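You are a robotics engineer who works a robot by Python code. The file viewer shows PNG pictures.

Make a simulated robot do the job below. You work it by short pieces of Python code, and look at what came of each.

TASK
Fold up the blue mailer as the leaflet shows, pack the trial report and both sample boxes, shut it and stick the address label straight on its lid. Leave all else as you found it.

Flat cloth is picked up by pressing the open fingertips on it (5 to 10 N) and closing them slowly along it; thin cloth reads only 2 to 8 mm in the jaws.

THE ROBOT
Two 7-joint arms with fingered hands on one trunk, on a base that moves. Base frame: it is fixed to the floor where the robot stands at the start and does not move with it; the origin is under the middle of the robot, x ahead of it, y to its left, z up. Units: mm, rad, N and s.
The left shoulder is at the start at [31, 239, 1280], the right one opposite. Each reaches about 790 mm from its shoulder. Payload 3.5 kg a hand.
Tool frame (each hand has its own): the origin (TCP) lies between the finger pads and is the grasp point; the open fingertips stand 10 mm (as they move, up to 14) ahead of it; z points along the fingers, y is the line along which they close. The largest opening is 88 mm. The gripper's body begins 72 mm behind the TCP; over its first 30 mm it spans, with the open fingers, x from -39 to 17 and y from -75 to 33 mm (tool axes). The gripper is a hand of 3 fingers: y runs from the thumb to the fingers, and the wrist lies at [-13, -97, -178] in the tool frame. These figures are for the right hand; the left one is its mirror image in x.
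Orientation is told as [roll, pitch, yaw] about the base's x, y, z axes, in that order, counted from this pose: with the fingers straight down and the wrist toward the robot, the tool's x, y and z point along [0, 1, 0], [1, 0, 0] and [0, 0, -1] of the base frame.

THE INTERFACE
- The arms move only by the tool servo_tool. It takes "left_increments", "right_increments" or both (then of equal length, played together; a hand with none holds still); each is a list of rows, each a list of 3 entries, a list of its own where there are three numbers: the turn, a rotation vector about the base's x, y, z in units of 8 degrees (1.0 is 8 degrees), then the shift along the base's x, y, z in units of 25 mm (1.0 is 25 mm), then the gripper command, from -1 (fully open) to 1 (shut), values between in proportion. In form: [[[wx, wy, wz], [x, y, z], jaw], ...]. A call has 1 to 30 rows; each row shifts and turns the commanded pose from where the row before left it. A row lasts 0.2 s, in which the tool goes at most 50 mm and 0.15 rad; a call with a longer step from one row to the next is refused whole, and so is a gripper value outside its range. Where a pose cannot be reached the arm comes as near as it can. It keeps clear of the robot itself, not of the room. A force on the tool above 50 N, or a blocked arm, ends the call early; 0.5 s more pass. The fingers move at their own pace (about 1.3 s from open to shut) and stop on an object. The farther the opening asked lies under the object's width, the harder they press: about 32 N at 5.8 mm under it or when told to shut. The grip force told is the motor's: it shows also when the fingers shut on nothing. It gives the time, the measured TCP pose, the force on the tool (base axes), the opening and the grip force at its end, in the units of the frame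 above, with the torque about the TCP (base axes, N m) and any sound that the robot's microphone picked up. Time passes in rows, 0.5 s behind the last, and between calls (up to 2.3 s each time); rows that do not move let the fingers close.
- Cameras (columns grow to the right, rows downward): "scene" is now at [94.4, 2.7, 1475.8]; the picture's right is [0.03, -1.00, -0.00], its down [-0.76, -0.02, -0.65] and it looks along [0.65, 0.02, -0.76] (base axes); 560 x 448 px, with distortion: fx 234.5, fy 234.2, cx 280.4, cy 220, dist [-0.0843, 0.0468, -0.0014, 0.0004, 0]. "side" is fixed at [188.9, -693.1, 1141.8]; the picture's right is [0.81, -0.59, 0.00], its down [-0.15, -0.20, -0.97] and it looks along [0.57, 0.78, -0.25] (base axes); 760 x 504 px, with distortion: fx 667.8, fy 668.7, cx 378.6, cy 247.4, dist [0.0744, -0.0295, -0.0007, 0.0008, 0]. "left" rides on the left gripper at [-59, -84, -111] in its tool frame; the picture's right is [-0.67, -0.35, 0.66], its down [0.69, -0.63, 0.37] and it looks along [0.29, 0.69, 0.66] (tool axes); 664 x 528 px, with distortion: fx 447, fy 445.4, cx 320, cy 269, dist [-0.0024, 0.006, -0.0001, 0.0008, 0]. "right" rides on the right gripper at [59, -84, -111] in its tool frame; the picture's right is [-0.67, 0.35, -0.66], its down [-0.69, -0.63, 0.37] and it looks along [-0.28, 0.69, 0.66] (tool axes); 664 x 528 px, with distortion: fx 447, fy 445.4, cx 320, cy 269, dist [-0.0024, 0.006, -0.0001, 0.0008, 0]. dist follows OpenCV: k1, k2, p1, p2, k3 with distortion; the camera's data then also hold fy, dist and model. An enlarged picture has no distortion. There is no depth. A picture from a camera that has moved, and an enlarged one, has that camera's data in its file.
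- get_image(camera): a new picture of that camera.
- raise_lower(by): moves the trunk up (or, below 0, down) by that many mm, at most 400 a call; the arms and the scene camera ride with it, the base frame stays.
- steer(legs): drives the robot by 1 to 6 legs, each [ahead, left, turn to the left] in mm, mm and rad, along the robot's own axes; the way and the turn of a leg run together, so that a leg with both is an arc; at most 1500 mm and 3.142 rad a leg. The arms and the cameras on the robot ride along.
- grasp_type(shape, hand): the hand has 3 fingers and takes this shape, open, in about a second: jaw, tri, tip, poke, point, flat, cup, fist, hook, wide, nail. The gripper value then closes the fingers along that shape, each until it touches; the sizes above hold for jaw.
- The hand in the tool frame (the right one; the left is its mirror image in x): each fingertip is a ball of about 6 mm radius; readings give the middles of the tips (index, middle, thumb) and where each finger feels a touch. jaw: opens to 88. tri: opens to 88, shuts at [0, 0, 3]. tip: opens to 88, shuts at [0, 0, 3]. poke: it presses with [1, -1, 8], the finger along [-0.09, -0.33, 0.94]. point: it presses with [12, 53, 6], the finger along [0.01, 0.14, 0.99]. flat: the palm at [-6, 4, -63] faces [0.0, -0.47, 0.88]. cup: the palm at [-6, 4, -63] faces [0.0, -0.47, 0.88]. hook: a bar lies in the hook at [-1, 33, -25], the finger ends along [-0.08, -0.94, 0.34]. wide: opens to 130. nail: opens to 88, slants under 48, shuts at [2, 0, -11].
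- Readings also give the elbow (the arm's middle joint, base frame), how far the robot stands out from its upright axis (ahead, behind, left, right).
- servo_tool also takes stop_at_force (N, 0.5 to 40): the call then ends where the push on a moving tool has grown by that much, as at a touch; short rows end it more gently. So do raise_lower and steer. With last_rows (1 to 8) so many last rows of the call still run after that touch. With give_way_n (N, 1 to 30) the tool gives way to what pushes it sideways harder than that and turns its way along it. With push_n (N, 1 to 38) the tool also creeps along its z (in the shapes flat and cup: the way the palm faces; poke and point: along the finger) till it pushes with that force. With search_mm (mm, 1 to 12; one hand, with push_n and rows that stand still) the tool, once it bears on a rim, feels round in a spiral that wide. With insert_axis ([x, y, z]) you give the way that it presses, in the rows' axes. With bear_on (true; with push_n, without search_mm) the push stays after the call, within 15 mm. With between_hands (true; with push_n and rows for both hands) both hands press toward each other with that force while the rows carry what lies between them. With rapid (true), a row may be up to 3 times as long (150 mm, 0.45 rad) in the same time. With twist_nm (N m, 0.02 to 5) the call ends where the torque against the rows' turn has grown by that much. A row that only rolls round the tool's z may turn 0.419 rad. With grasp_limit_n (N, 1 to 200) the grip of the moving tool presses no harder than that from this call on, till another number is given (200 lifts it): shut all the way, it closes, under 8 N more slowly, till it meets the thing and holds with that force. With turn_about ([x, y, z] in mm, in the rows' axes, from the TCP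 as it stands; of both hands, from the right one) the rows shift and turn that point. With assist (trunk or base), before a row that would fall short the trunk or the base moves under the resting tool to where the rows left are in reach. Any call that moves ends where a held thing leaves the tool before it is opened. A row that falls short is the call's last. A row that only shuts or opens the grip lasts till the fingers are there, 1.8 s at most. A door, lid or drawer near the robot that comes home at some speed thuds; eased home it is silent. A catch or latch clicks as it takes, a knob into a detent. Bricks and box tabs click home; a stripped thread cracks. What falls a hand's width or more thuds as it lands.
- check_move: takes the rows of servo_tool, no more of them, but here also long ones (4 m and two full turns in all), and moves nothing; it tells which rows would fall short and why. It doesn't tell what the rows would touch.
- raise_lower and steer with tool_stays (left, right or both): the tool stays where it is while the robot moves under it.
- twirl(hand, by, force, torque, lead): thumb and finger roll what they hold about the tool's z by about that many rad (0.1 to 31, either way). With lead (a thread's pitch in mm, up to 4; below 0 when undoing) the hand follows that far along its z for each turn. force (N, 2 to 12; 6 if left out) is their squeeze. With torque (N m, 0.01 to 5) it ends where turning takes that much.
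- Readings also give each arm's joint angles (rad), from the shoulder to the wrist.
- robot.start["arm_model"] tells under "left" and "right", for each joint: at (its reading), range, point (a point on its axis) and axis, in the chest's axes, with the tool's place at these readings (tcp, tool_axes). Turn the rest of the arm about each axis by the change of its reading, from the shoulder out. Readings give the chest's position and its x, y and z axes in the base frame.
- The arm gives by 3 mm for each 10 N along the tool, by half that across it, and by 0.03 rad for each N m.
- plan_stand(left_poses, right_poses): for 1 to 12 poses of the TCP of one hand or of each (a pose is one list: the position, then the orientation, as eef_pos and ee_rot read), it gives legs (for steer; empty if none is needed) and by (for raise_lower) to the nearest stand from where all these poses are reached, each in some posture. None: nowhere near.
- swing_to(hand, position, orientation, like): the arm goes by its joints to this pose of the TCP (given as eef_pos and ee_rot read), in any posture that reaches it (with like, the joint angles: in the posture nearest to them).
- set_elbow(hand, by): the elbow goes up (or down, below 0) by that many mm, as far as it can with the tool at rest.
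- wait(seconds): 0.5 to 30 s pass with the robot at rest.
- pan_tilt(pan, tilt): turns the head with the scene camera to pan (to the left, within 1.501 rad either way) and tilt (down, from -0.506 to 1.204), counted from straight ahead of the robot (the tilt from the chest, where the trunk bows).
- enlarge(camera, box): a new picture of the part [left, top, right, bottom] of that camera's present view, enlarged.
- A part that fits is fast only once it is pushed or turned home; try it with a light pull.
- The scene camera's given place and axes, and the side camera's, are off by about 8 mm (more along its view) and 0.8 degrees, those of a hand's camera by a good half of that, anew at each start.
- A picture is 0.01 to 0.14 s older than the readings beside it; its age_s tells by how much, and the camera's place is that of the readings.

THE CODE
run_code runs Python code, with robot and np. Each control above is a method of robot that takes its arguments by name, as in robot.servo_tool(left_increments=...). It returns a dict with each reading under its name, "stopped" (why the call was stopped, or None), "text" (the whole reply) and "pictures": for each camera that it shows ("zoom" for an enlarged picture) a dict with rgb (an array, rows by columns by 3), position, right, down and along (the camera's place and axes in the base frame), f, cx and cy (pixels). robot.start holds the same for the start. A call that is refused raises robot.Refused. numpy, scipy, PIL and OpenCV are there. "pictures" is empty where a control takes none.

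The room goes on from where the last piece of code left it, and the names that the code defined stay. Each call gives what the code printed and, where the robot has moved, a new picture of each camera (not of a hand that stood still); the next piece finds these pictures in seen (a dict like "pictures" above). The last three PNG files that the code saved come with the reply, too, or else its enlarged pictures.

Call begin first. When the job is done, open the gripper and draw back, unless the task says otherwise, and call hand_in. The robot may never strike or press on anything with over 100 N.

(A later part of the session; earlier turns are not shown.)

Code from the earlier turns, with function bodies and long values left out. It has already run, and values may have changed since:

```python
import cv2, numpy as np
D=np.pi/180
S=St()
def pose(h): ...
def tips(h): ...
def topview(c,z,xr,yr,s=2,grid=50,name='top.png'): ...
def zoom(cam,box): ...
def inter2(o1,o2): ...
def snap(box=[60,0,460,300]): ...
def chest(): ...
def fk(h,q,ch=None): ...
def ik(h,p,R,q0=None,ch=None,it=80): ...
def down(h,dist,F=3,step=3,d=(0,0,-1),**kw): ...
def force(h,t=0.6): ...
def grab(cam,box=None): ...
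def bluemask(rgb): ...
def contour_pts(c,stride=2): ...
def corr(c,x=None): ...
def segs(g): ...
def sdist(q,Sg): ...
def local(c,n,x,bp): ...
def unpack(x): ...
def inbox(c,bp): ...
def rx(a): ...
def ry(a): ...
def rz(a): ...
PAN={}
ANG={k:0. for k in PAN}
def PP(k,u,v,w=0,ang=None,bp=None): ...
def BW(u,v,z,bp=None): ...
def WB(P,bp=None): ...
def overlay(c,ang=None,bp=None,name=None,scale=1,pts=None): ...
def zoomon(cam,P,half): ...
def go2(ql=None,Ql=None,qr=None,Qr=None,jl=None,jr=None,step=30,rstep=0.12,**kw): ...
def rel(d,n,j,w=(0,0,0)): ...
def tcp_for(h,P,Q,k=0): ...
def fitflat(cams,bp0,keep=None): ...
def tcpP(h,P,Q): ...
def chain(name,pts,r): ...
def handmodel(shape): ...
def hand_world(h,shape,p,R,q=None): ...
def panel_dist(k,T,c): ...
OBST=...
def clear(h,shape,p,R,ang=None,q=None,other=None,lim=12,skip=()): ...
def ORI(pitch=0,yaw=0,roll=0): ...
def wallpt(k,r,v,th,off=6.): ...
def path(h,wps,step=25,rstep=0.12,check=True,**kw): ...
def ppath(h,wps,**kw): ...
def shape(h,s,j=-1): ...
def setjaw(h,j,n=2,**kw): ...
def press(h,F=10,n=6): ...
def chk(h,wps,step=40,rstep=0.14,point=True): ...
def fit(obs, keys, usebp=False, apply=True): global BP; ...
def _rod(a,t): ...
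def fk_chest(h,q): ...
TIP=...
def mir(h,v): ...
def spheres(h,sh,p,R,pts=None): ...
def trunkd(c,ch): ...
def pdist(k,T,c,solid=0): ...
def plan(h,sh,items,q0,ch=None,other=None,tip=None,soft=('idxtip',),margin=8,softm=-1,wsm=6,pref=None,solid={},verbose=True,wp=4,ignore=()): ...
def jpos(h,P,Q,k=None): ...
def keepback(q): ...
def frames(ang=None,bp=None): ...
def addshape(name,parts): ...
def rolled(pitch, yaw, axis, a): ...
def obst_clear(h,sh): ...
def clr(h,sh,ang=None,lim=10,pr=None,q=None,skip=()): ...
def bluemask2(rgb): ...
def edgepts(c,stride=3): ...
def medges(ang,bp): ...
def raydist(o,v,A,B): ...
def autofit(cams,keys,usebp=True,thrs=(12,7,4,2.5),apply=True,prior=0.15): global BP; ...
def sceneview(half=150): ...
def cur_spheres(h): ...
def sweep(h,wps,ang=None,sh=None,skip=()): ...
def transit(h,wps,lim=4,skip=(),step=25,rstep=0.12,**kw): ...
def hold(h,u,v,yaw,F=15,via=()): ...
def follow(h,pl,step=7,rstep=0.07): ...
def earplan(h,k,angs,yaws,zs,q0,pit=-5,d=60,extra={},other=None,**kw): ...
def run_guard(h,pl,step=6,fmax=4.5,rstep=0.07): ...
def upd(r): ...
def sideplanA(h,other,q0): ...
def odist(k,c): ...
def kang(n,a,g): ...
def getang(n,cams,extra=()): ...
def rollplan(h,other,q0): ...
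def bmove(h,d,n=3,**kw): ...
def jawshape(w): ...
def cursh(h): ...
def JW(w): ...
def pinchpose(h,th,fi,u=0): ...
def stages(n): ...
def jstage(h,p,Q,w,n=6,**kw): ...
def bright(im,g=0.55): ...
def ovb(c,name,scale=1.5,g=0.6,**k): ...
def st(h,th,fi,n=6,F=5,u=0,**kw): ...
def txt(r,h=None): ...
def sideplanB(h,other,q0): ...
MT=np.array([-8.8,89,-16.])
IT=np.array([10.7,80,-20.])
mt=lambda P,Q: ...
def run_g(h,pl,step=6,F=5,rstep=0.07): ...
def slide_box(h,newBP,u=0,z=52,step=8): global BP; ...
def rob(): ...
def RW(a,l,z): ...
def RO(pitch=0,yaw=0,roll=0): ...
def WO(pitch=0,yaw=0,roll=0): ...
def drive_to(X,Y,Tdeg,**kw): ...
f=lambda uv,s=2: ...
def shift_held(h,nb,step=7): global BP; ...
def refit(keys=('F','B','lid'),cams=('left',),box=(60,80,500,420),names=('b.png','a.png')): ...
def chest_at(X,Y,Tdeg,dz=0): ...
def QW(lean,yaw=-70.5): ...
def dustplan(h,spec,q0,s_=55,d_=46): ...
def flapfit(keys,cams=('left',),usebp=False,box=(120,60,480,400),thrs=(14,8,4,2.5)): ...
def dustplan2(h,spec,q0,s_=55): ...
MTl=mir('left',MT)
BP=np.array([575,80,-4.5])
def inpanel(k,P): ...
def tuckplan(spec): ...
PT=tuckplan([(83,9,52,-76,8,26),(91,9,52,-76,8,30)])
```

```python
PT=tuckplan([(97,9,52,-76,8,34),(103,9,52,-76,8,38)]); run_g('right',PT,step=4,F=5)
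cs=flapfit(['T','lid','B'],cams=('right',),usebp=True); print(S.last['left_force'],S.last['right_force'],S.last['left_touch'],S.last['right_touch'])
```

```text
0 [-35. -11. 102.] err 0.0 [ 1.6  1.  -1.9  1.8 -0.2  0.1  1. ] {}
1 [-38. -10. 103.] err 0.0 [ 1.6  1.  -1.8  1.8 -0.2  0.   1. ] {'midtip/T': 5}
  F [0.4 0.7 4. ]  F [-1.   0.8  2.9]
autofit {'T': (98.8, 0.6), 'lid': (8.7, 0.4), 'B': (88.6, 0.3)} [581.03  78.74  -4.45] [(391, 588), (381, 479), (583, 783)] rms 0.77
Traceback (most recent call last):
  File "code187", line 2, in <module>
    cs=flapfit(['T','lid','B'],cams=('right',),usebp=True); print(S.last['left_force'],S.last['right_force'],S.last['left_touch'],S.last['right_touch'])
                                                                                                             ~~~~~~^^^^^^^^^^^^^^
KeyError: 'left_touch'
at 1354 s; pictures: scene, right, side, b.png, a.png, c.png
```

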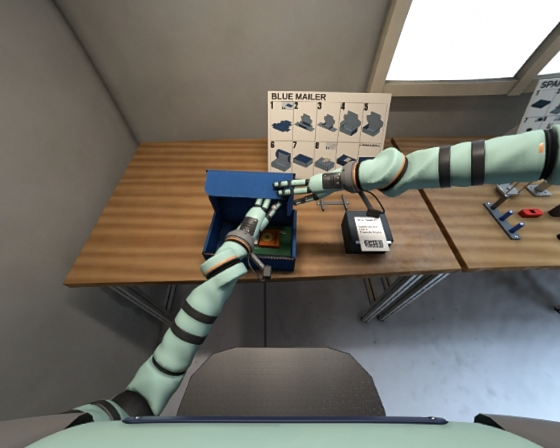

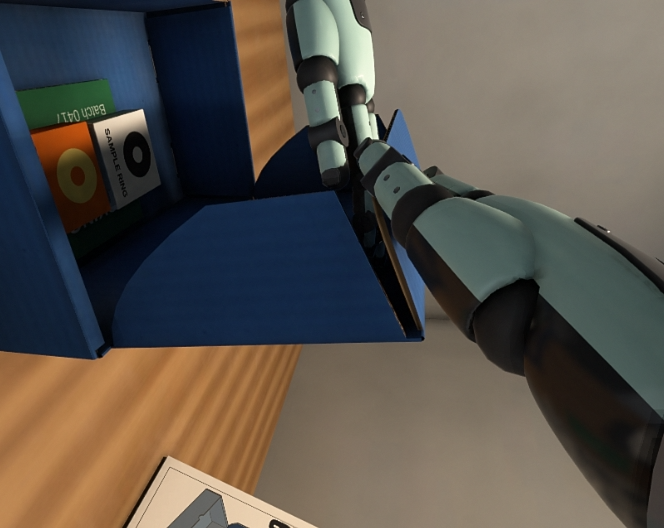

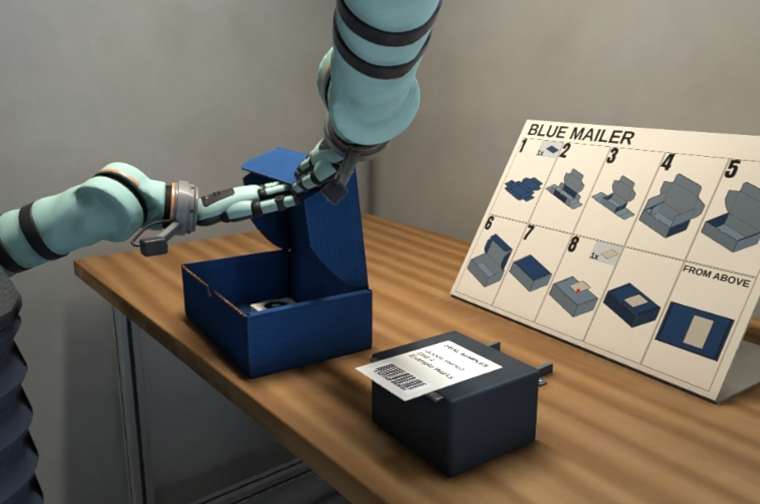

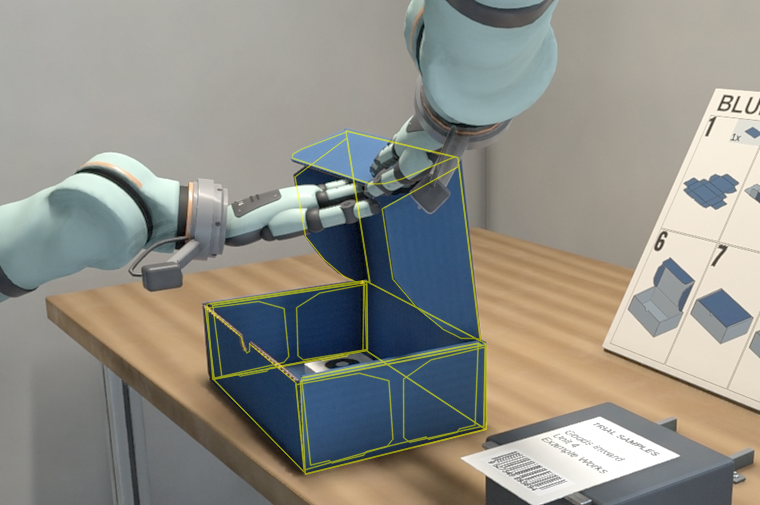

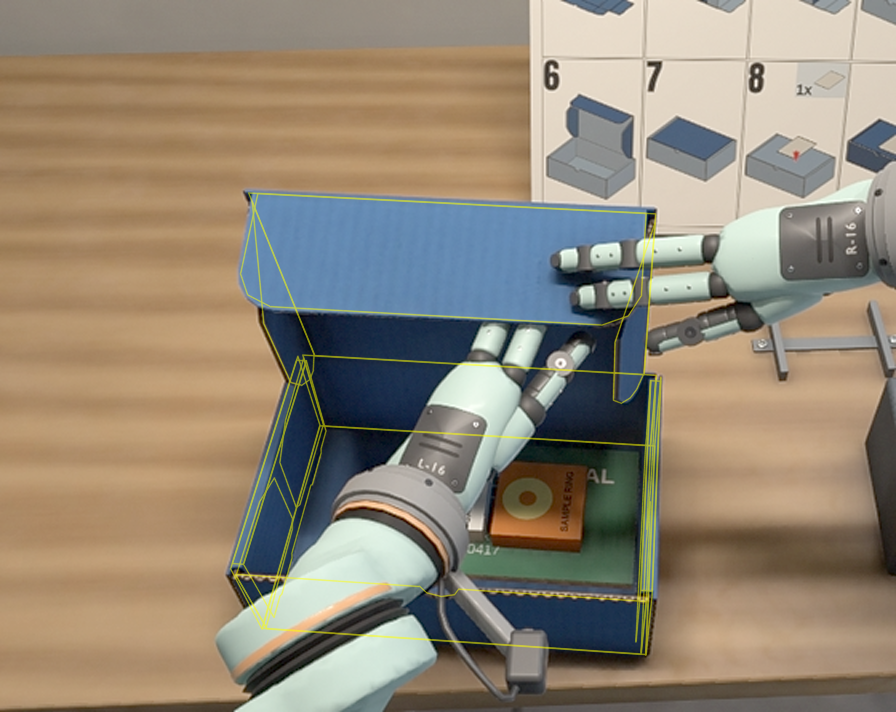

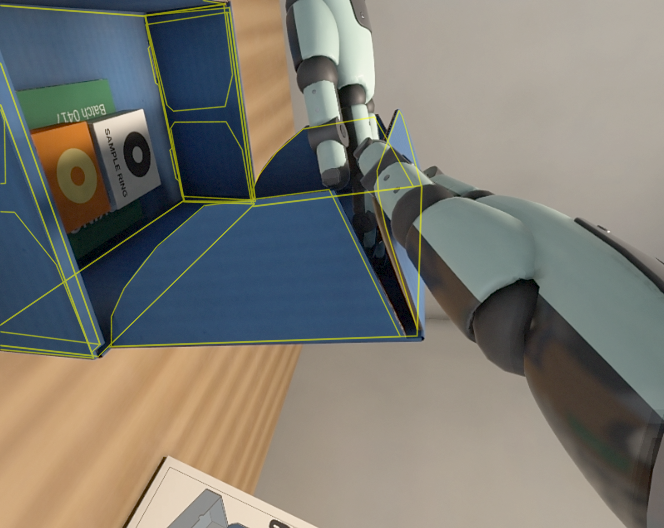

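```python
PT=tuckplan([(90,9,52,-76,8,30),(75,9,52,-76,8,22),(60,9,52,-76,10,14),(50,9,52,-76,18,8)]); run_g('right',PT,step=10,F=6)
ANG['T']=65
cs=flapfit(['T','lid','B'],cams=('right',),usebp=True); print(S.last['left_force'],S.last['right_force'],S.last.get('left_touch'),S.last.get('right_touch'))
```

```text
0 [-31. -12. 102.] err 0.0 [ 1.7  1.  -1.9  1.8 -0.2  0.2  1.1] {}
1 [-23. -13. 100.] err 0.0 [ 1.7  1.  -1.9  1.7 -0.2  0.3  1.1] {}
2 [-15. -15.  98.] err 0.0 [ 1.8  1.  -2.   1.6 -0.2  0.5  1.2] {}
3 [ -8. -15.  96.] err 0.0 [ 1.8  0.9 -2.   1.5 -0.2  0.7  1.2] {}
  F [ 0.1 -1.   1.6]  F [0.2 0.5 0.7]  F [1.1 0.2 0.3]  F [-0.6  0.3  1. ]
autofit {'T': (53.1, 0.4), 'lid': (15.9, 0.5), 'B': (84.4, 0.3)} [580.89  78.9   -4.05] [(411, 712), (397, 627), (425, 738)] rms 0.9
[-0.4, -0.5, 0.2] [-0.6, 0.3, 1.0] None None
at 1359 s; pictures: scene, right, side, b.png, a.png, c.png
```

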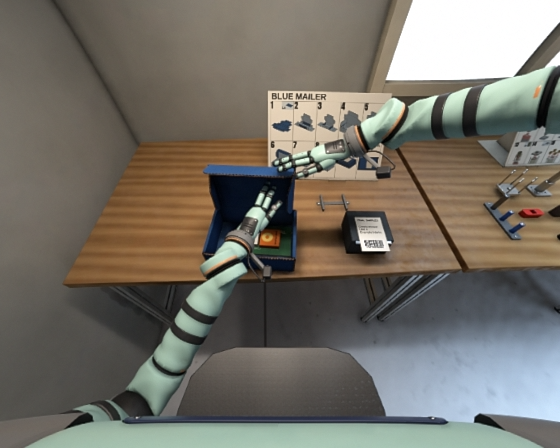

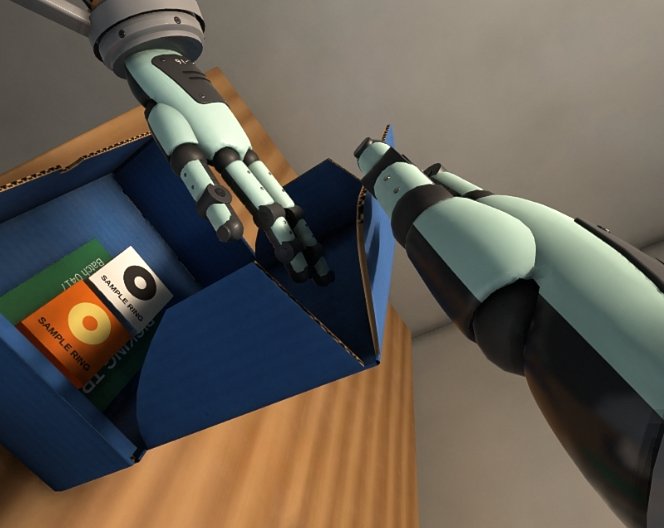

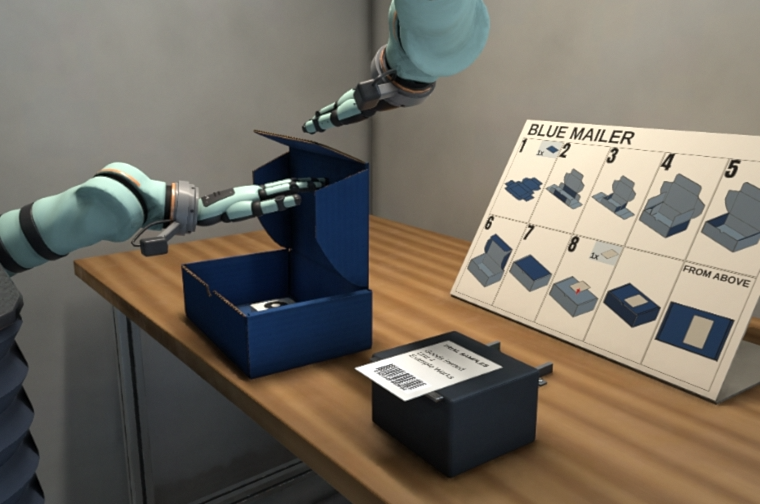

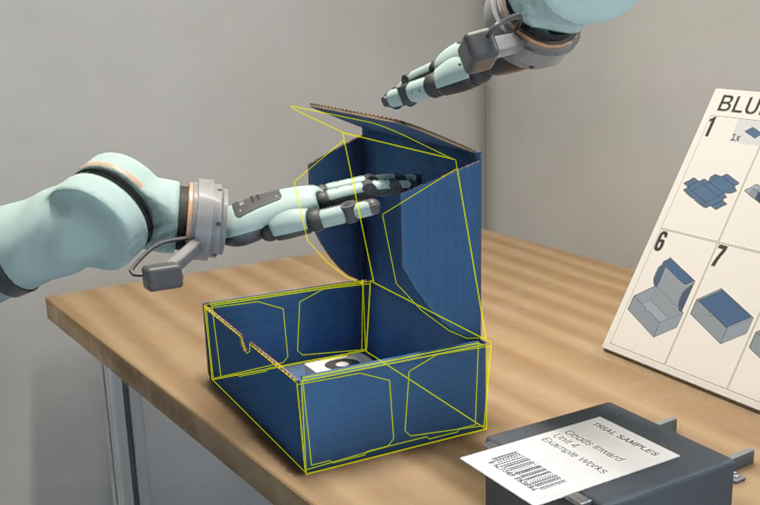

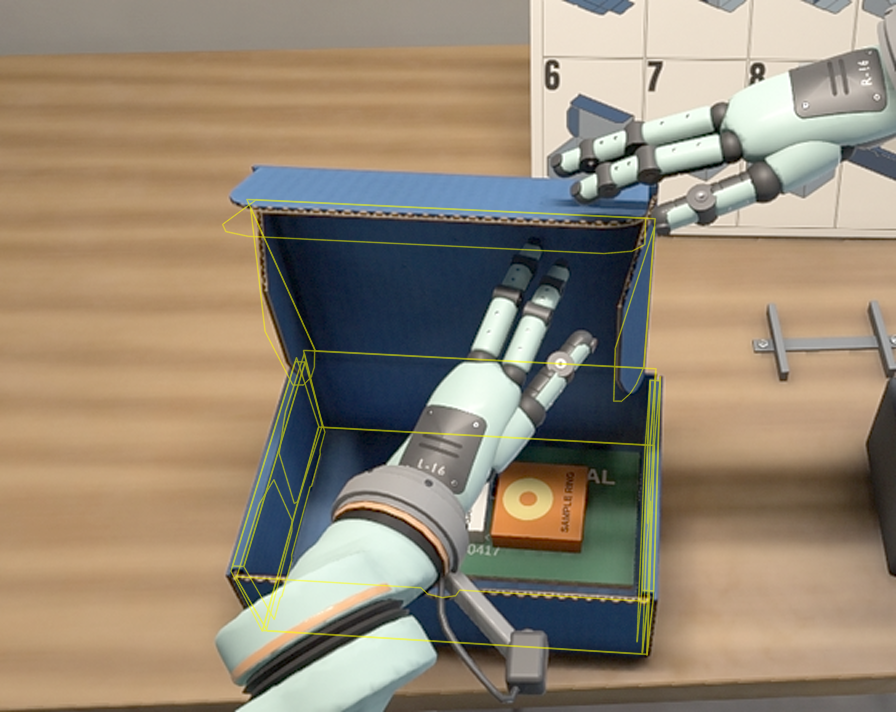

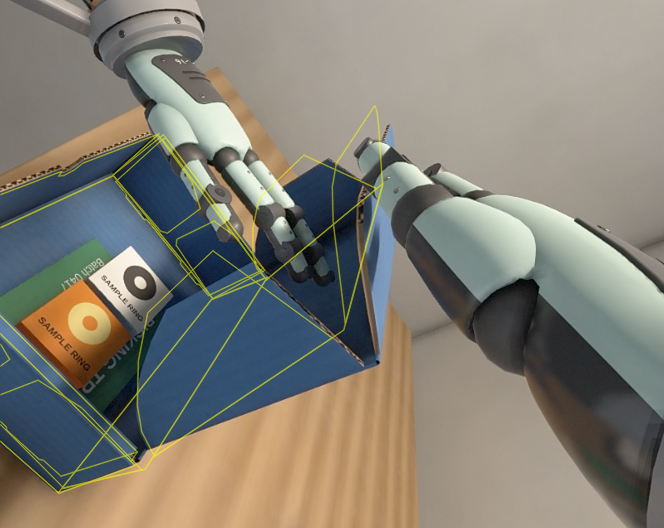

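```python
ANG.update(B=89,lid=1.5,T=66); BP[:]=[581,78.7,-4.45]
cs=flapfit(['T','lid','B'],cams=('right',),usebp=True); print(ANG)
print(TIP, IT, MT, MTl)
```

```text
autofit {'T': (65.5, 0.4), 'lid': (1.1, 0.4), 'B': (89.2, 0.3)} [580.94  78.77  -4.5 ] [(488, 704), (491, 625), (553, 733)] rms 0.84
{'floor': 0.0, 'F': 87.69857726451606, 'B': 89.23881209854643, 'lid': 1.0526444777278299, 'T': 65.4508399220576, 'eFL': 90, 'eBL': 90, 'SL': 90, 'KL': 90, 'IL': 90, 'DL': 102.92101005955458, 'eFR': 90, 'eBR': 90, 'SR': 90, 'KR': 90, 'IR': 90, 'DR': 105.39085488372308, 'tilt': 0.0}
{'point': array([11.2, 52.3,  0. ]), 'poke': array([ 2. , -1. ,  2.5]), 'jaw': array([ 5. , 49.6,  2.3]), 'shut': array([0. , 0. , 2.5]), 'nail': array([  0., -30., -11.]), 'flat': array([ -8.8,  89. , -16. ])} [ 10.7  80.  -20. ] [ -8.8  89.  -16. ] [  8.8  89.  -16. ]
at 1359 s; pictures: b.png, a.png, c.png
```

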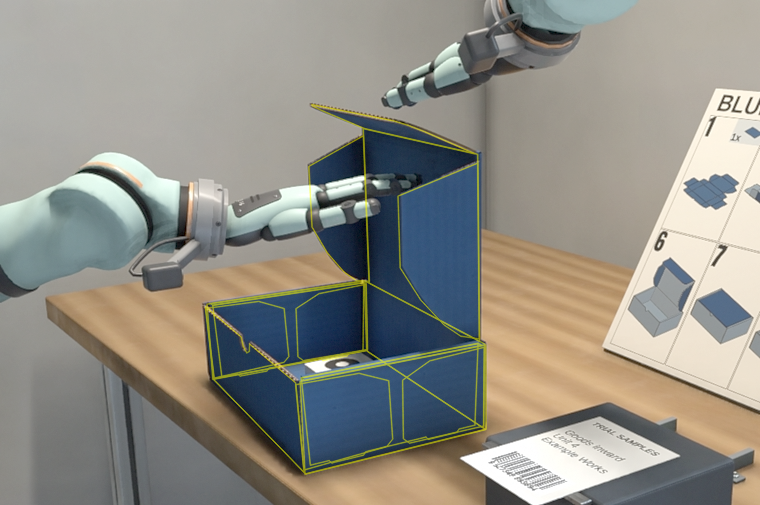

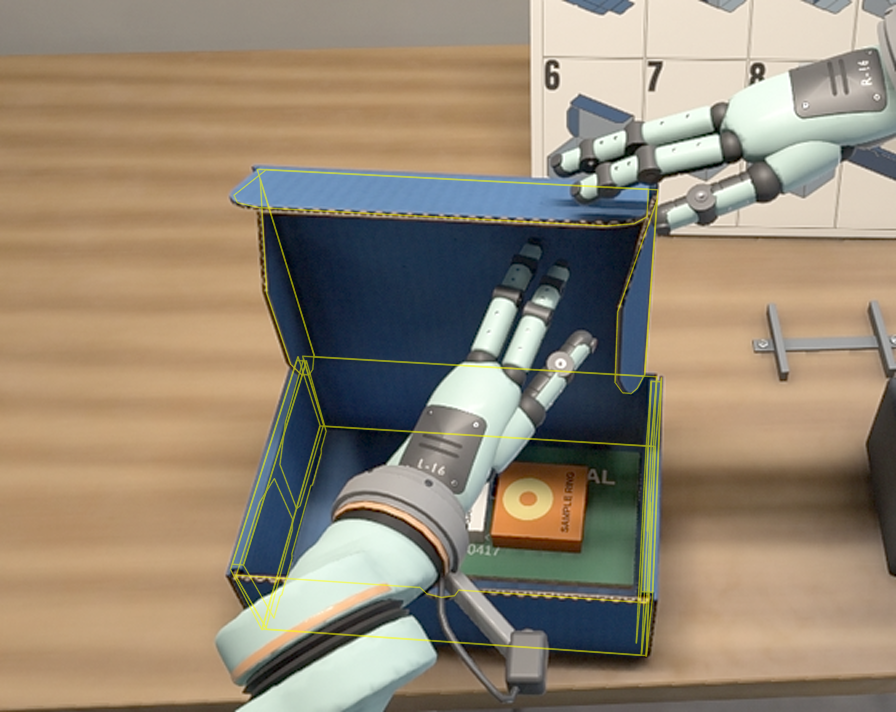

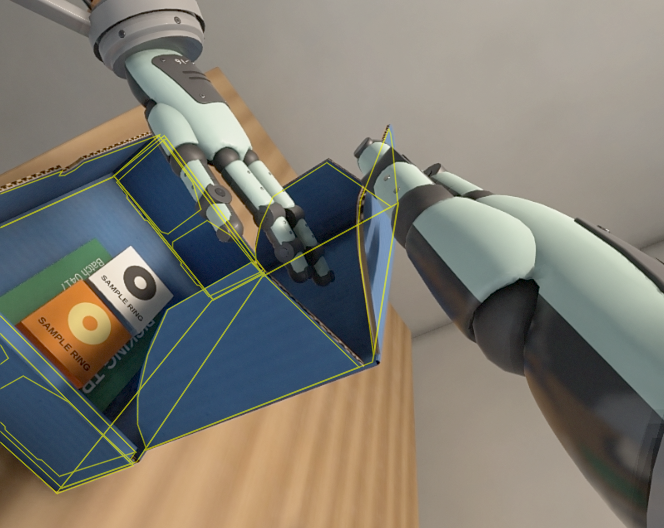

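```python
print(PAN['DR']); print(PAN['T']); print(PAN['F']); print(OBST)
for ph in (30,27,25,22,20,15,10,0):
    for T in (100,104,108):
        a={'lid':180-ANG['B']-ph,'T':T}
        print(ph,T,'tip outer',np.round(WB(PP('T',311+67,50,-1.5,a)),1),end=' | ')
    print()
print('F top inner',WB(PP('F',-155,50,1.5)),WB(PP('F',-155,50,-1.5)))
```

```text
('lid', (0, -109), (-1, 0, 0), [(157, -109), (161, -125), (172, -139), (195, -158), (223, -174), (281, -174), (304, -109)])
('lid', (311, 0), (0, -1, 0), [(311, -104), (360, -104), (372, -98), (378, -85), (378, 85), (372, 98), (360, 104), (311, 104)])
('floor', (-80, 0), (0, 1, 0), [(-80, -117), (-153.5, -117), (-153.5, -11), (-146, -8), (-142.5, 0), (-146, 8), (-153.5, 11), (-153.5, 117), (-80, 117)])
{'dispenser': ([510, -314, 800], [654, -191, 878]), 'leaflet': ([869, -400, 800], [1100, 47, 1110]), 'table': ([463, -450, 760], [1140, 620, 800]), 'wall': ([-500, 668, 0], [1200, 800, 2500]), 'riser': ([710, -245, 800], [785, -122, 815])}
30 100 tip outer [-78.4  50.   92. ] | 30 104 tip outer [-74.   50.   90.5] | 30 108 tip outer [-69.5  50.   89.3] | 
27 100 tip outer [-79.   50.   83.7] | 27 104 tip outer [-74.5  50.   82.4] | 27 108 tip outer [-70.   50.   81.4] | 
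25 100 tip outer [-79.2  50.   78.1] | 25 104 tip outer [-74.6  50.   76.9] | 25 108 tip outer [-70.   50.   76.1] | 
22 100 tip outer [-79.   50.   69.7] | 22 104 tip outer [-74.5  50.   68.8] | 22 108 tip outer [-69.8  50.   68.2] | 
20 100 tip outer [-78.7  50.   64.1] | 20 104 tip outer [-74.1  50.   63.4] | 20 108 tip outer [-69.4  50.   62.9] | 
15 100 tip outer [-77.   50.   50.3] | 15 104 tip outer [-72.4  50.   49.9] | 15 108 tip outer [-67.7  50.   49.9] | 
10 100 tip outer [-74.1  50.   36.6] | 10 104 tip outer [-69.5  50.   36.6] | 10 108 tip outer [-64.8  50.   37. ] | 
0 100 tip outer [-64.8  50.   10.3] | 0 104 tip outer [-60.3  50.   11.1] | 0 108 tip outer [-55.7  50.   12.3] | 
F top inner [-81.51  50.    76.5 ] [-84.51  50.    76.38]
at 1359 s; pictures: none, as the robot has not moved
```

```python
def LA(ph,T=None):
    a={'lid':180-ANG['B']-ph}
    if T is not None: a['T']=T
    return a
def chat(X,Y,deg=0,z=None):
    c,A=chest(); x,y,t=rob(); Rz=rz(deg-t/D); c2=Rz@(c-[x,y,0])+[X,Y,0]
    if z: c2[2]=z
    return c2,Rz@A
def lidplan(spec,ch=None,q0=None,other=None,verbose=True):
    items=[(PP('lid',155+s,v,-o,LA(ph,T)),LA(ph,T)) for ph,T,s,v,o,pi,ro in spec]
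    prefs=[rolled(pi,94,(0,1,0),ro) for *_,pi,ro in spec]
    return plan('right','flat',items,np.array(S.last['right_joint angles']) if q0 is None else q0,ch=ch,solid={'lid':1},other=other,tip=MT,pref=prefs,soft=('midtip',),softm=-1,wp=10,wsm=2,margin=2,verbose=verbose)[0]
for X in (97,50,10):
    print('X',X); ch=chat(X,1)
    lidplan([(90,65,140,-40,12,-14,25),(70,65,140,-40,7.5,-14,25),(55,65,135,-40,7.5,-14,20),(40,65,110,-40,7.5,-14,15),(27,100,90,-40,7.5,-14,12),(15,100,100,-40,7.5,-14,6),(0,90,130,-40,7.5,-14,0)],ch=ch)
    its=[(PP('T',311+d,0,-o,LA(ph,T)),LA(ph,T)) for ph,T,d,o in [(30,65,50,25),(30,65,50,8),(30,85,50,8),(28,104,50,8),(21,104,44,8)]]
    plan('left','flat',its,np.array(S.last['left_joint angles']),ch=ch,solid={'T':1},tip=np.array(MT),pref=ORI(-30,-20),soft=('midtip',),wp=10,wsm=2,margin=2)
```

```text
X 97
0 [ 24. -21.  77.] err 2.1 [ 1.6  0.6 -2.   1.  -0.   1.1  1.3] {'palm/lid': 2, 'idx/lid': -8, 'idxtip/lid': -12, 'mid/lid': 5, 'thumb/lid': 3, 'thumbtip/lid': 2, 'idx/T': -8, 'idxtip/T': -4, 'thumb/T': -7, 'thumbtip/T': -6}
1 [44. -1. 85.] err 0.3 [ 1.6  0.5 -2.   0.8 -0.5  1.7  1.6] {'idx/lid': 5, 'idxtip/lid': -2, 'idx/T': 5, 'idxtip/T': -3}
2 [38. -8. 94.] err 0.2 [ 1.6  0.5 -2.   0.8 -0.5  1.7  1.4] {'idxtip/lid': -2, 'idxtip/T': -1}
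3 [28. -9. 93.] err 0.1 [ 1.6  0.6 -2.   1.1 -0.4  1.3  1.4] {'idxtip/lid': -1}
4 [ 20. -11.  91.] err 0.1 [ 1.5  0.6 -1.9  1.2 -0.4  1.   1.4] {'idxtip/lid': 0}
5 [ 11. -12.  92.] err 0.0 [ 1.5  0.7 -1.9  1.4 -0.3  0.7  1.4] {'idxtip/lid': 1}
6 [  1. -14.  94.] err 0.0 [ 1.4  0.8 -1.9  1.6 -0.3  0.4  1.3] {'idxtip/lid': 2, 'idxtip/T': 4}
0 [ -0. -40. -20.] err 0.0 [-0.3  0.6 -0.7  2.3 -0.6 -0.5  1.1] {}
1 [ -0. -36. -20.] err 0.0 [-0.3  0.5 -0.6  2.3 -0.3 -0.5  0.8] {}
2 [ -0. -31. -20.] err 0.0 [-0.3  0.5 -0.6  2.3 -0.2 -0.7  0.8] {}
3 [  0. -30. -20.] err 0.0 [-0.2  0.5 -0.6  2.2 -0.1 -0.7  0.8] {}
4 [ -0. -30. -20.] err 0.0 [-0.2  0.5 -0.6  2.2 -0.2 -0.6  0.8] {}
X 50
0 [ 22. -20.  73.] err 1.9 [ 1.6  0.5 -2.   0.8 -0.   1.2  1.4] {'palm/lid': 4, 'idx/lid': -8, 'idxtip/lid': -13, 'mid/lid': 2, 'thumbtip/lid': 4, 'idx/T': -8, 'idxtip/T': -3, 'mid/T': 2, 'thumb/T': -6, 'thumbtip/T': -4, 'palm/DR': 5, 'mid/DR': 2}
1 [42.  0. 77.] err 0.4 [ 1.6  0.4 -2.1  0.6 -0.4  1.7  1.7] {'idx/lid': 4, 'idxtip/lid': -2, 'idx/T': 3, 'idxtip/T': -4}
2 [38. -5. 86.] err 0.2 [ 1.6  0.4 -2.   0.6 -0.5  1.7  1.5] {'idxtip/lid': -3, 'idxtip/T': -2}
3 [28. -9. 92.] err 0.1 [ 1.5  0.4 -2.   0.6 -0.5  1.6  1.3] {'idxtip/lid': -1}
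4 [ 20. -11.  91.] err 0.1 [ 1.5  0.5 -2.   0.8 -0.4  1.3  1.3] {'idxtip/lid': 0}
5 [ 11. -12.  92.] err 0.0 [ 1.5  0.6 -1.9  1.1 -0.3  0.9  1.3] {'idxtip/lid': 1}
6 [  1. -14.  94.] err 0.0 [ 1.4  0.7 -1.9  1.4 -0.2  0.6  1.2] {'idxtip/lid': 2, 'idxtip/T': 4}
0 [ -0. -35. -20.] err 0.0 [-0.1  0.7 -0.7  2.3 -0.2 -0.7  1. ] {}
1 [ -0. -30. -20.] err 0.0 [-0.   0.7 -0.7  2.3 -0.1 -0.8  1. ] {}
2 [  0. -30. -20.] err 0.0 [ 0.   0.7 -0.7  2.2 -0.1 -0.8  1. ] {}
3 [  0. -30. -20.] err 0.0 [ 0.   0.6 -0.7  2.1 -0.1 -0.7  1. ] {}
4 [  0. -30. -20.] err 0.0 [ 0.   0.6 -0.7  2.1 -0.2 -0.7  1. ] {}
X 10
0 [ 25. -21.  36.] err 2.9 [ 1.4  0.7 -1.6  1.4  1.1 -0.1  0.9] {'palm/lid': 2, 'idx/lid': -7, 'idxtip/lid': -11, 'mid/lid': -11, 'midtip/lid': -3, 'palm/T': -5, 'idx/T': -4, 'idxtip/T': -1, 'mid/T': -4}
1 [  4. -24.  85.] err 1.8 [ 1.6  0.6 -2.   0.9 -0.   1.   1.1] {'palm/lid': 2, 'idx/lid': -8, 'idxtip/lid': -12, 'mid/lid': 0, 'midtip/lid': 0, 'thumbtip/lid': 5, 'idx/T': -8, 'idxtip/T': -3, 'mid/T': 2, 'thumb/T': -6, 'thumbtip/T': -5, 'mid/DR': 3}
2 [39. -3. 75.] err 0.3 [ 1.6  0.4 -2.1  0.6 -0.3  1.6  1.6] {'idx/lid': 4, 'idxtip/lid': -3, 'idx/T': 4, 'idxtip/T': -3}
3 [27. -6. 83.] err 0.2 [ 1.5  0.4 -2.   0.6 -0.4  1.5  1.5] {'idxtip/lid': -2}
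4 [19. -9. 86.] err 0.1 [ 1.5  0.4 -2.   0.6 -0.4  1.3  1.3] {'idxtip/lid': -1}
5 [ 11. -12.  92.] err 0.0 [ 1.4  0.4 -1.9  0.7 -0.4  1.2  1.2] {'idxtip/lid': 1}
6 [  1. -14.  94.] err 0.0 [ 1.4  0.6 -1.9  1.1 -0.3  0.7  1.1] {'idxtip/lid': 2, 'idxtip/T': 4}
0 [  0. -33. -20.] err 0.1 [ 0.   0.6 -0.7  2.2 -0.1 -0.8  1. ] {}
1 [  0. -30. -20.] err 0.0 [ 0.1  0.6 -0.7  2.2  0.  -0.8  1. ] {}
2 [  0. -30. -20.] err 0.0 [ 0.1  0.6 -0.7  2.1 -0.  -0.8  1. ] {}
3 [  0. -30. -20.] err 0.0 [ 0.1  0.6 -0.7  2.  -0.  -0.7  1. ] {}
4 [ -0. -30. -20.] err 0.0 [ 0.1  0.6 -0.7  2.  -0.1 -0.7  1. ] {}
at 1359 s; pictures: none, as the robot has not moved
```

```python
p,R=pose('right'); transit('right',[(p+[0,-10,45],R)],lim=-3)
p,R=pose('left'); Q=ORI(-40,-20)
wl=[(p+rz(BP[2])@[-70,20,-5],R),(BW(-110,40,175)-Q@MTl,Q)]
print(sweep('left',wl)); print(chk('left',wl,point=False))
transit('left',wl,lim=2); print(S.last['left_elbow'],S.last['left_joint angles'])
drive_to(55,1,0)
print(WB(pose('left')[0]+pose('left')[1]@MTl), WB(pose('right')[0]+pose('right')[1]@IT))
```

```text
min clearance [('T', (18, 'idxtip', 0, 0.25)), ('lid', (56, 'midtip', 0, 0.25))]
{'F': (81, 'flange', 0, 0.14), 'lid': (25, 'midtip', 0, 0.14), 'T': (31, 'midtip', 0, 0.14), 'eFR': (76, 'cam', 0, 0.14), 'SR': (82, 'cam', 0, 0.14), 'KR': (96, 'cam', 0, 0.14), 'IR': (78, 'cam', 0, 0.14), 'DR': (24, 'thumbtip', 0, 0.14), 'IL': (97, 'palm', 1, 0.91), 'eFL': (99, 'palm', 1, 1.0)}
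every row is in reach
min clearance [('DR', (24, 'thumbtip', 0, 0.14)), ('lid', (25, 'midtip', 0, 0.14))]
[13.6, 394.9, 978.4] [-0.417, 0.585, -0.471, 2.386, -0.187, -0.428, 0.681]
robot [58.6  2.7 -0. ] None
[-152.49   38.57  175.39] [-17.21 -87.37 320.57]
at 1364 s; pictures: scene, right, left, side
```

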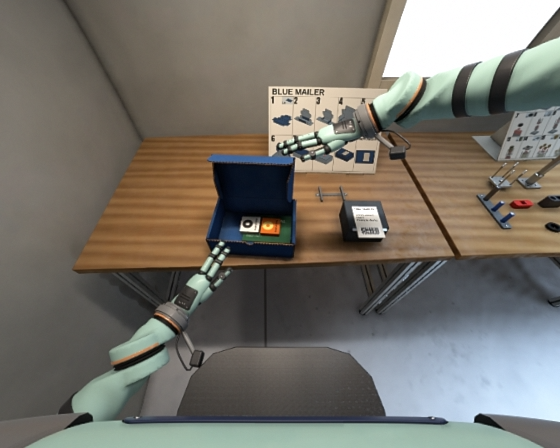

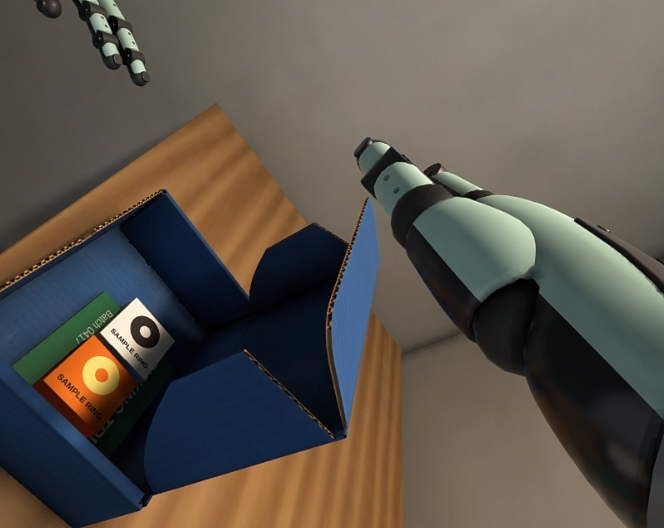

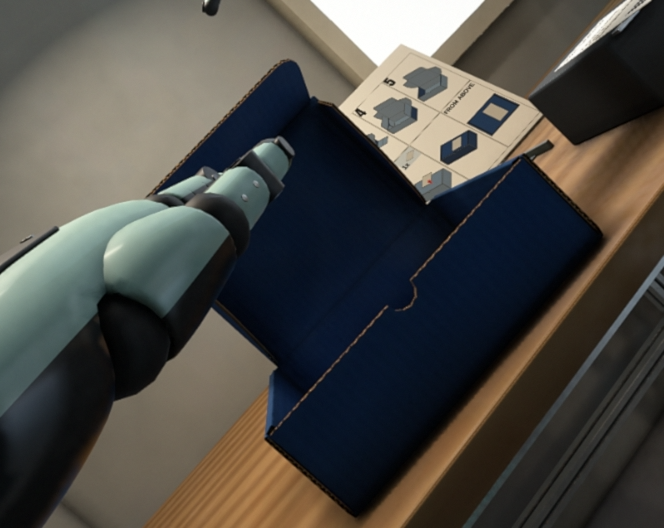

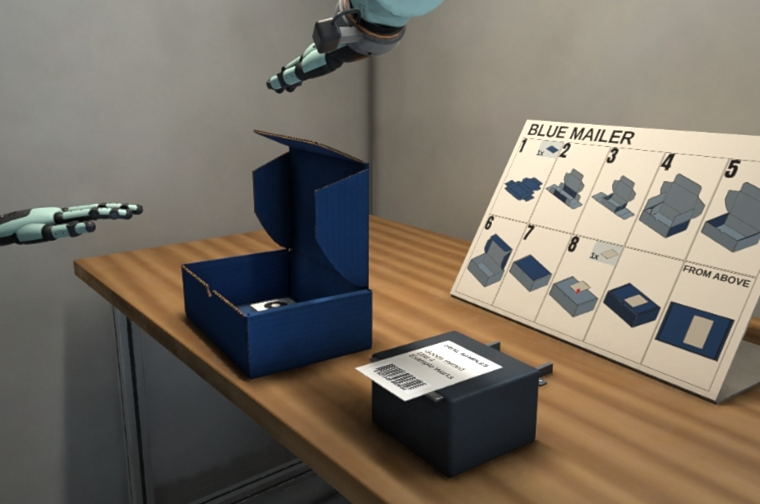

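```python
from PIL import Image
c=grab('side',(440,190,720,400)); Image.fromarray(c['rgb']).resize((1120,840)).save('a.png')
c=grab('side',(490,110,760,290)); Image.fromarray(c['rgb']).resize((1200,800)).save('b.png')
c=grab('right',(0,180,300,480)); Image.fromarray(c['rgb']).save('c.png')
```

```text
at 1364 s; pictures: a.png, b.png, c.png
```

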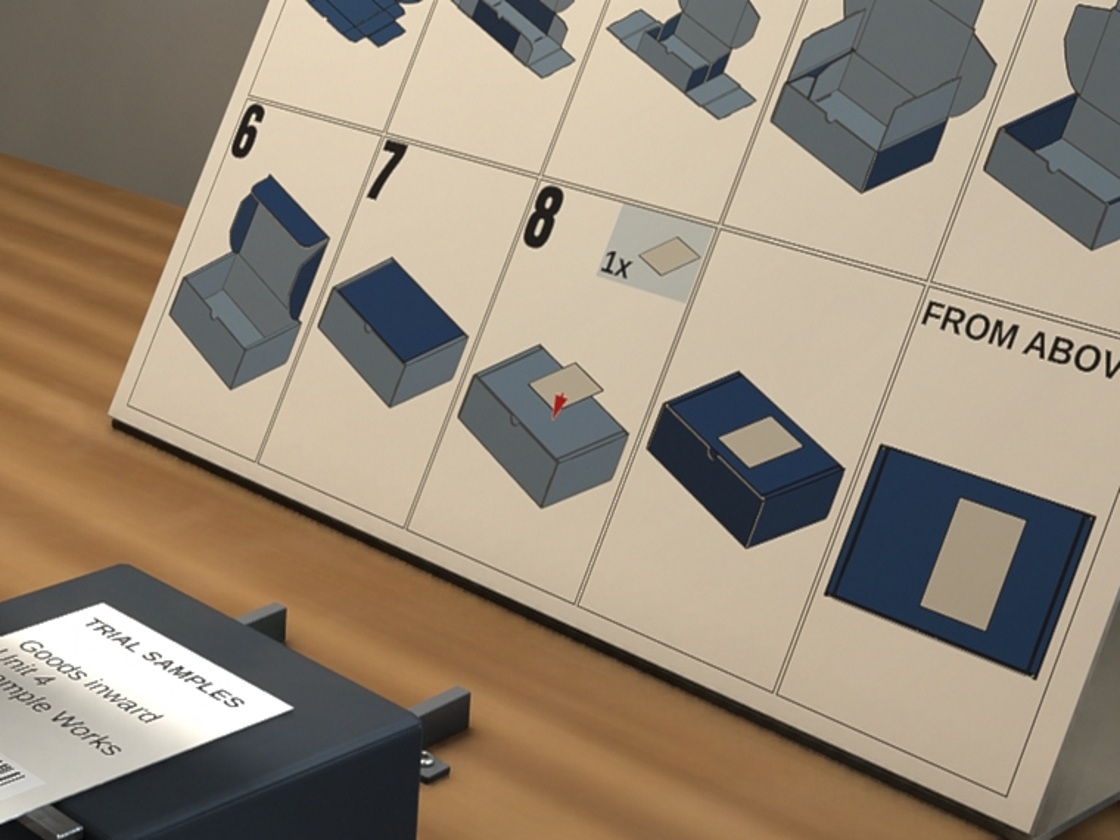

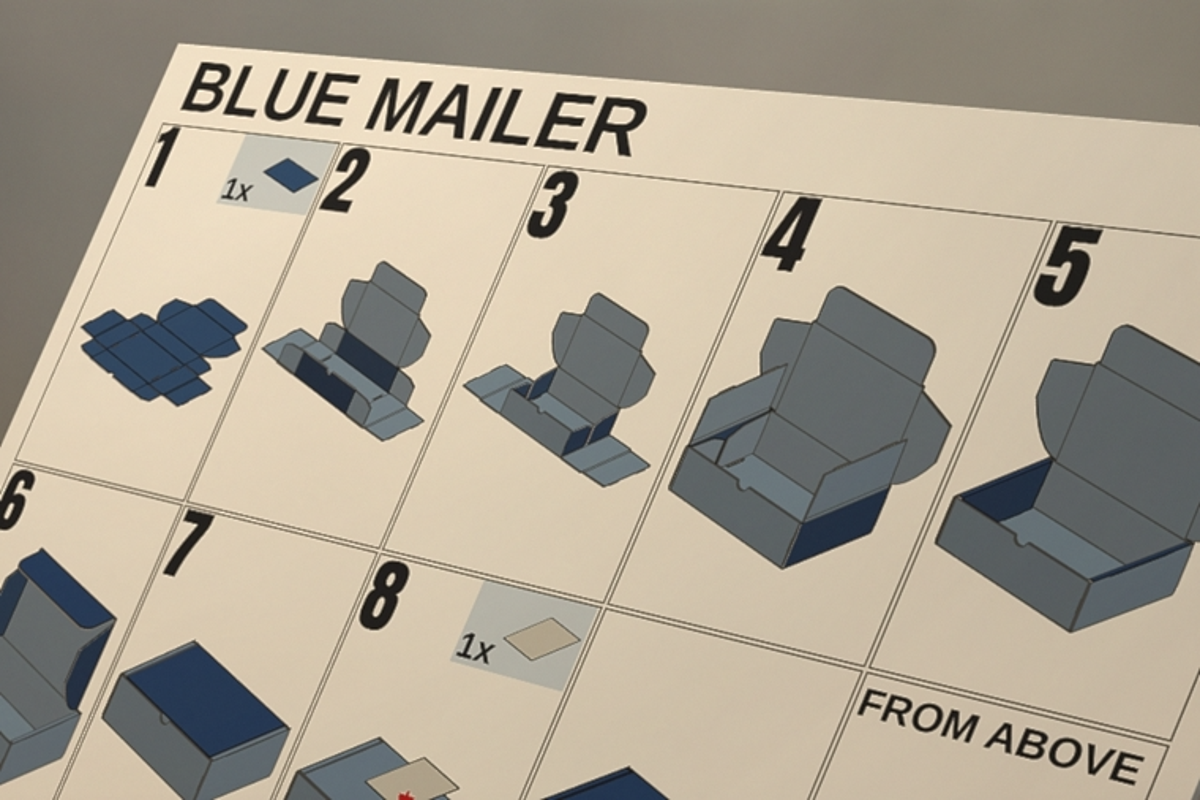

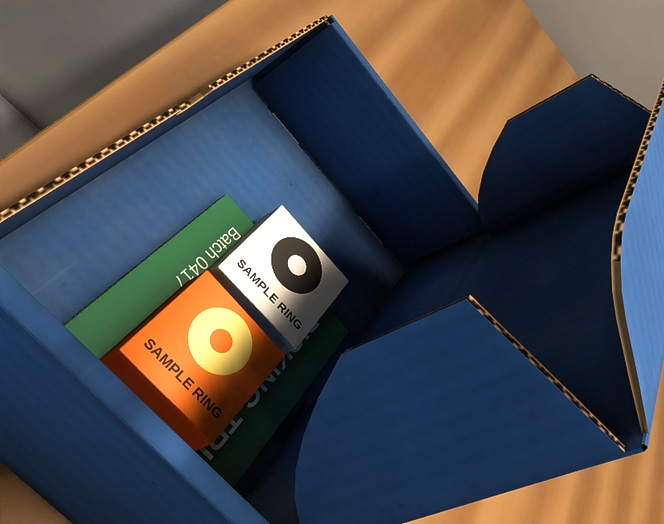

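```python
def tp2(spec,verbose=True):
    items=[(PP('T',311+d,v,-o,LA(ph,t)),LA(ph,t)) for ph,t,d,v,o,ro in spec]
    prefs=[rolled(-16,92,(0,-1,0),ro) for *_,ro in spec]
    return plan('right','flat',items,np.array(S.last['right_joint angles']),solid={'T':1},other=cur_spheres('left'),tip=IT,pref=prefs,soft=('idxtip',),softm=-1,wp=12,wsm=2,margin=2,verbose=verbose)[0]
P1=tp2([(90,65.5,20,-70,40,0),(90,65.5,20,-70,12,0),(90,65.5,20,-70,7.5,0),(80,68,20,-70,7.5,3),(70,70,20,-70,7.5,8),(60,72,20,-70,7.5,14),(50,73,20,-70,7.5,22),(40,73,20,-70,7.5,30)])
print(sweep('right',[w[:2] for w in P1[:2]])); print(chk('right',[w[:2] for w in P1],point=False))
```

```text
0 [ -0. -16.  91.] err 0.0 [ 1.7  0.6 -2.   0.8 -0.2  1.2  1.2] {}
1 [  0. -16.  92.] err 0.0 [ 1.7  0.6 -2.   0.8 -0.2  1.2  1.1] {'thumbtip/T': 4}
2 [  1. -15.  93.] err 0.0 [ 1.7  0.6 -2.   0.8 -0.2  1.2  1.1] {'thumbtip/T': 2}
3 [ -3. -16.  93.] err 0.0 [ 1.7  0.7 -2.   1.1 -0.2  0.9  1.2] {'midtip/lid': 4, 'midtip/T': 4, 'thumbtip/T': 4}
4 [ -9. -16.  95.] err 0.0 [ 1.7  0.8 -2.   1.4 -0.1  0.7  1.1] {'midtip/lid': 2, 'midtip/T': 2}
5 [-18. -16.  97.] err 0.1 [ 1.6  0.9 -1.9  1.6 -0.   0.4  1. ] {'midtip/lid': 1, 'midtip/T': 1}
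6 [-27. -16. 100.] err 0.1 [ 1.5  1.  -1.8  1.7 -0.   0.2  0.9] {'midtip/lid': 0, 'midtip/T': 0}
7 [-36. -14. 103.] err 0.1 [ 1.3  1.  -1.7  1.8 -0.1  0.   0.8] {'midtip/lid': 0, 'midtip/T': 0}
{'T': (5, 'thumbtip', 1, 1.0), 'lid': (12, 'midtip', 1, 1.0), 'DR': (33, 'mid', 1, 1.0)}
every row is in reach
at 1364 s; pictures: scene, side
```

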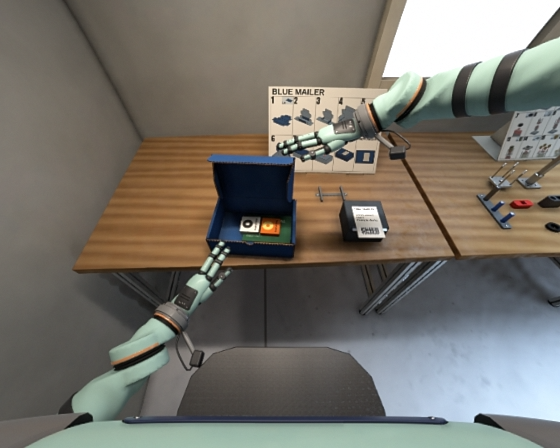

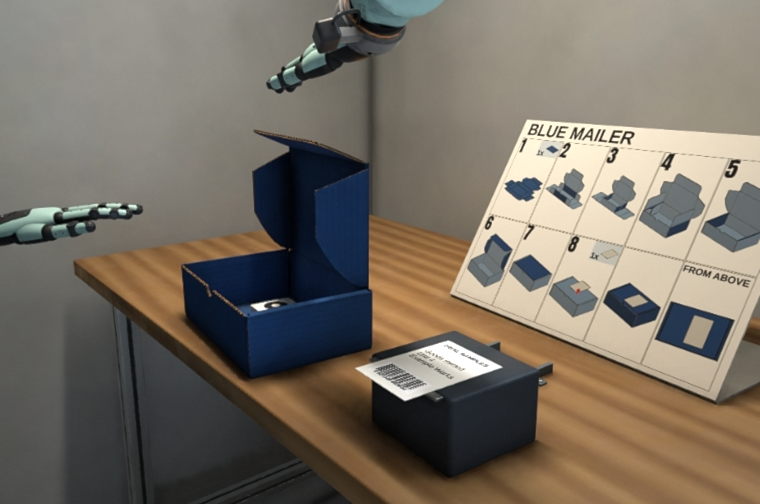

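```python
P1=tp2([(90,65.5,20,-80,40,-3),(90,65.5,20,-80,12,-3),(90,65.5,20,-80,7.5,-3),(80,68,20,-80,7.5,2),(70,70,20,-80,7.5,8),(60,72,20,-80,7.5,14),(50,73,20,-80,7.5,22),(40,73,20,-80,7.5,30)],verbose=False)
transit('right',[P1[0][:2]]); run_g('right',P1[1:5],step=6,F=5)
ANG.update(LA(72,69))
cs=flapfit(['T','lid'],cams=('right','left'),usebp=True); print(S.last['right_force'],S.last.get('right_touch'))
```

```text
min clearance [('T', (33, 'idxtip', 0, 1.0)), ('lid', (37, 'idxtip', 0, 1.0))]
  F [ 0.2 -0.3  0.1]  F [ 0.1 -0.7  0. ]  F [0.3 0.8 2.8]  F [-0.3  2.2  3.4]
autofit {'T': (71.6, 0.3), 'lid': (19.8, 0.1)} [580.94  78.99  -4.81] [(503, 720), (612, 798), (582, 750), (337, 553)] rms 0.95
[-0.3, 2.2, 3.4] [[10.9, 79.9, -17.3], [-8.5, 88.1, -11.7], None]
at 1371 s; pictures: scene, right, side, b.png, a.png, c.png
```

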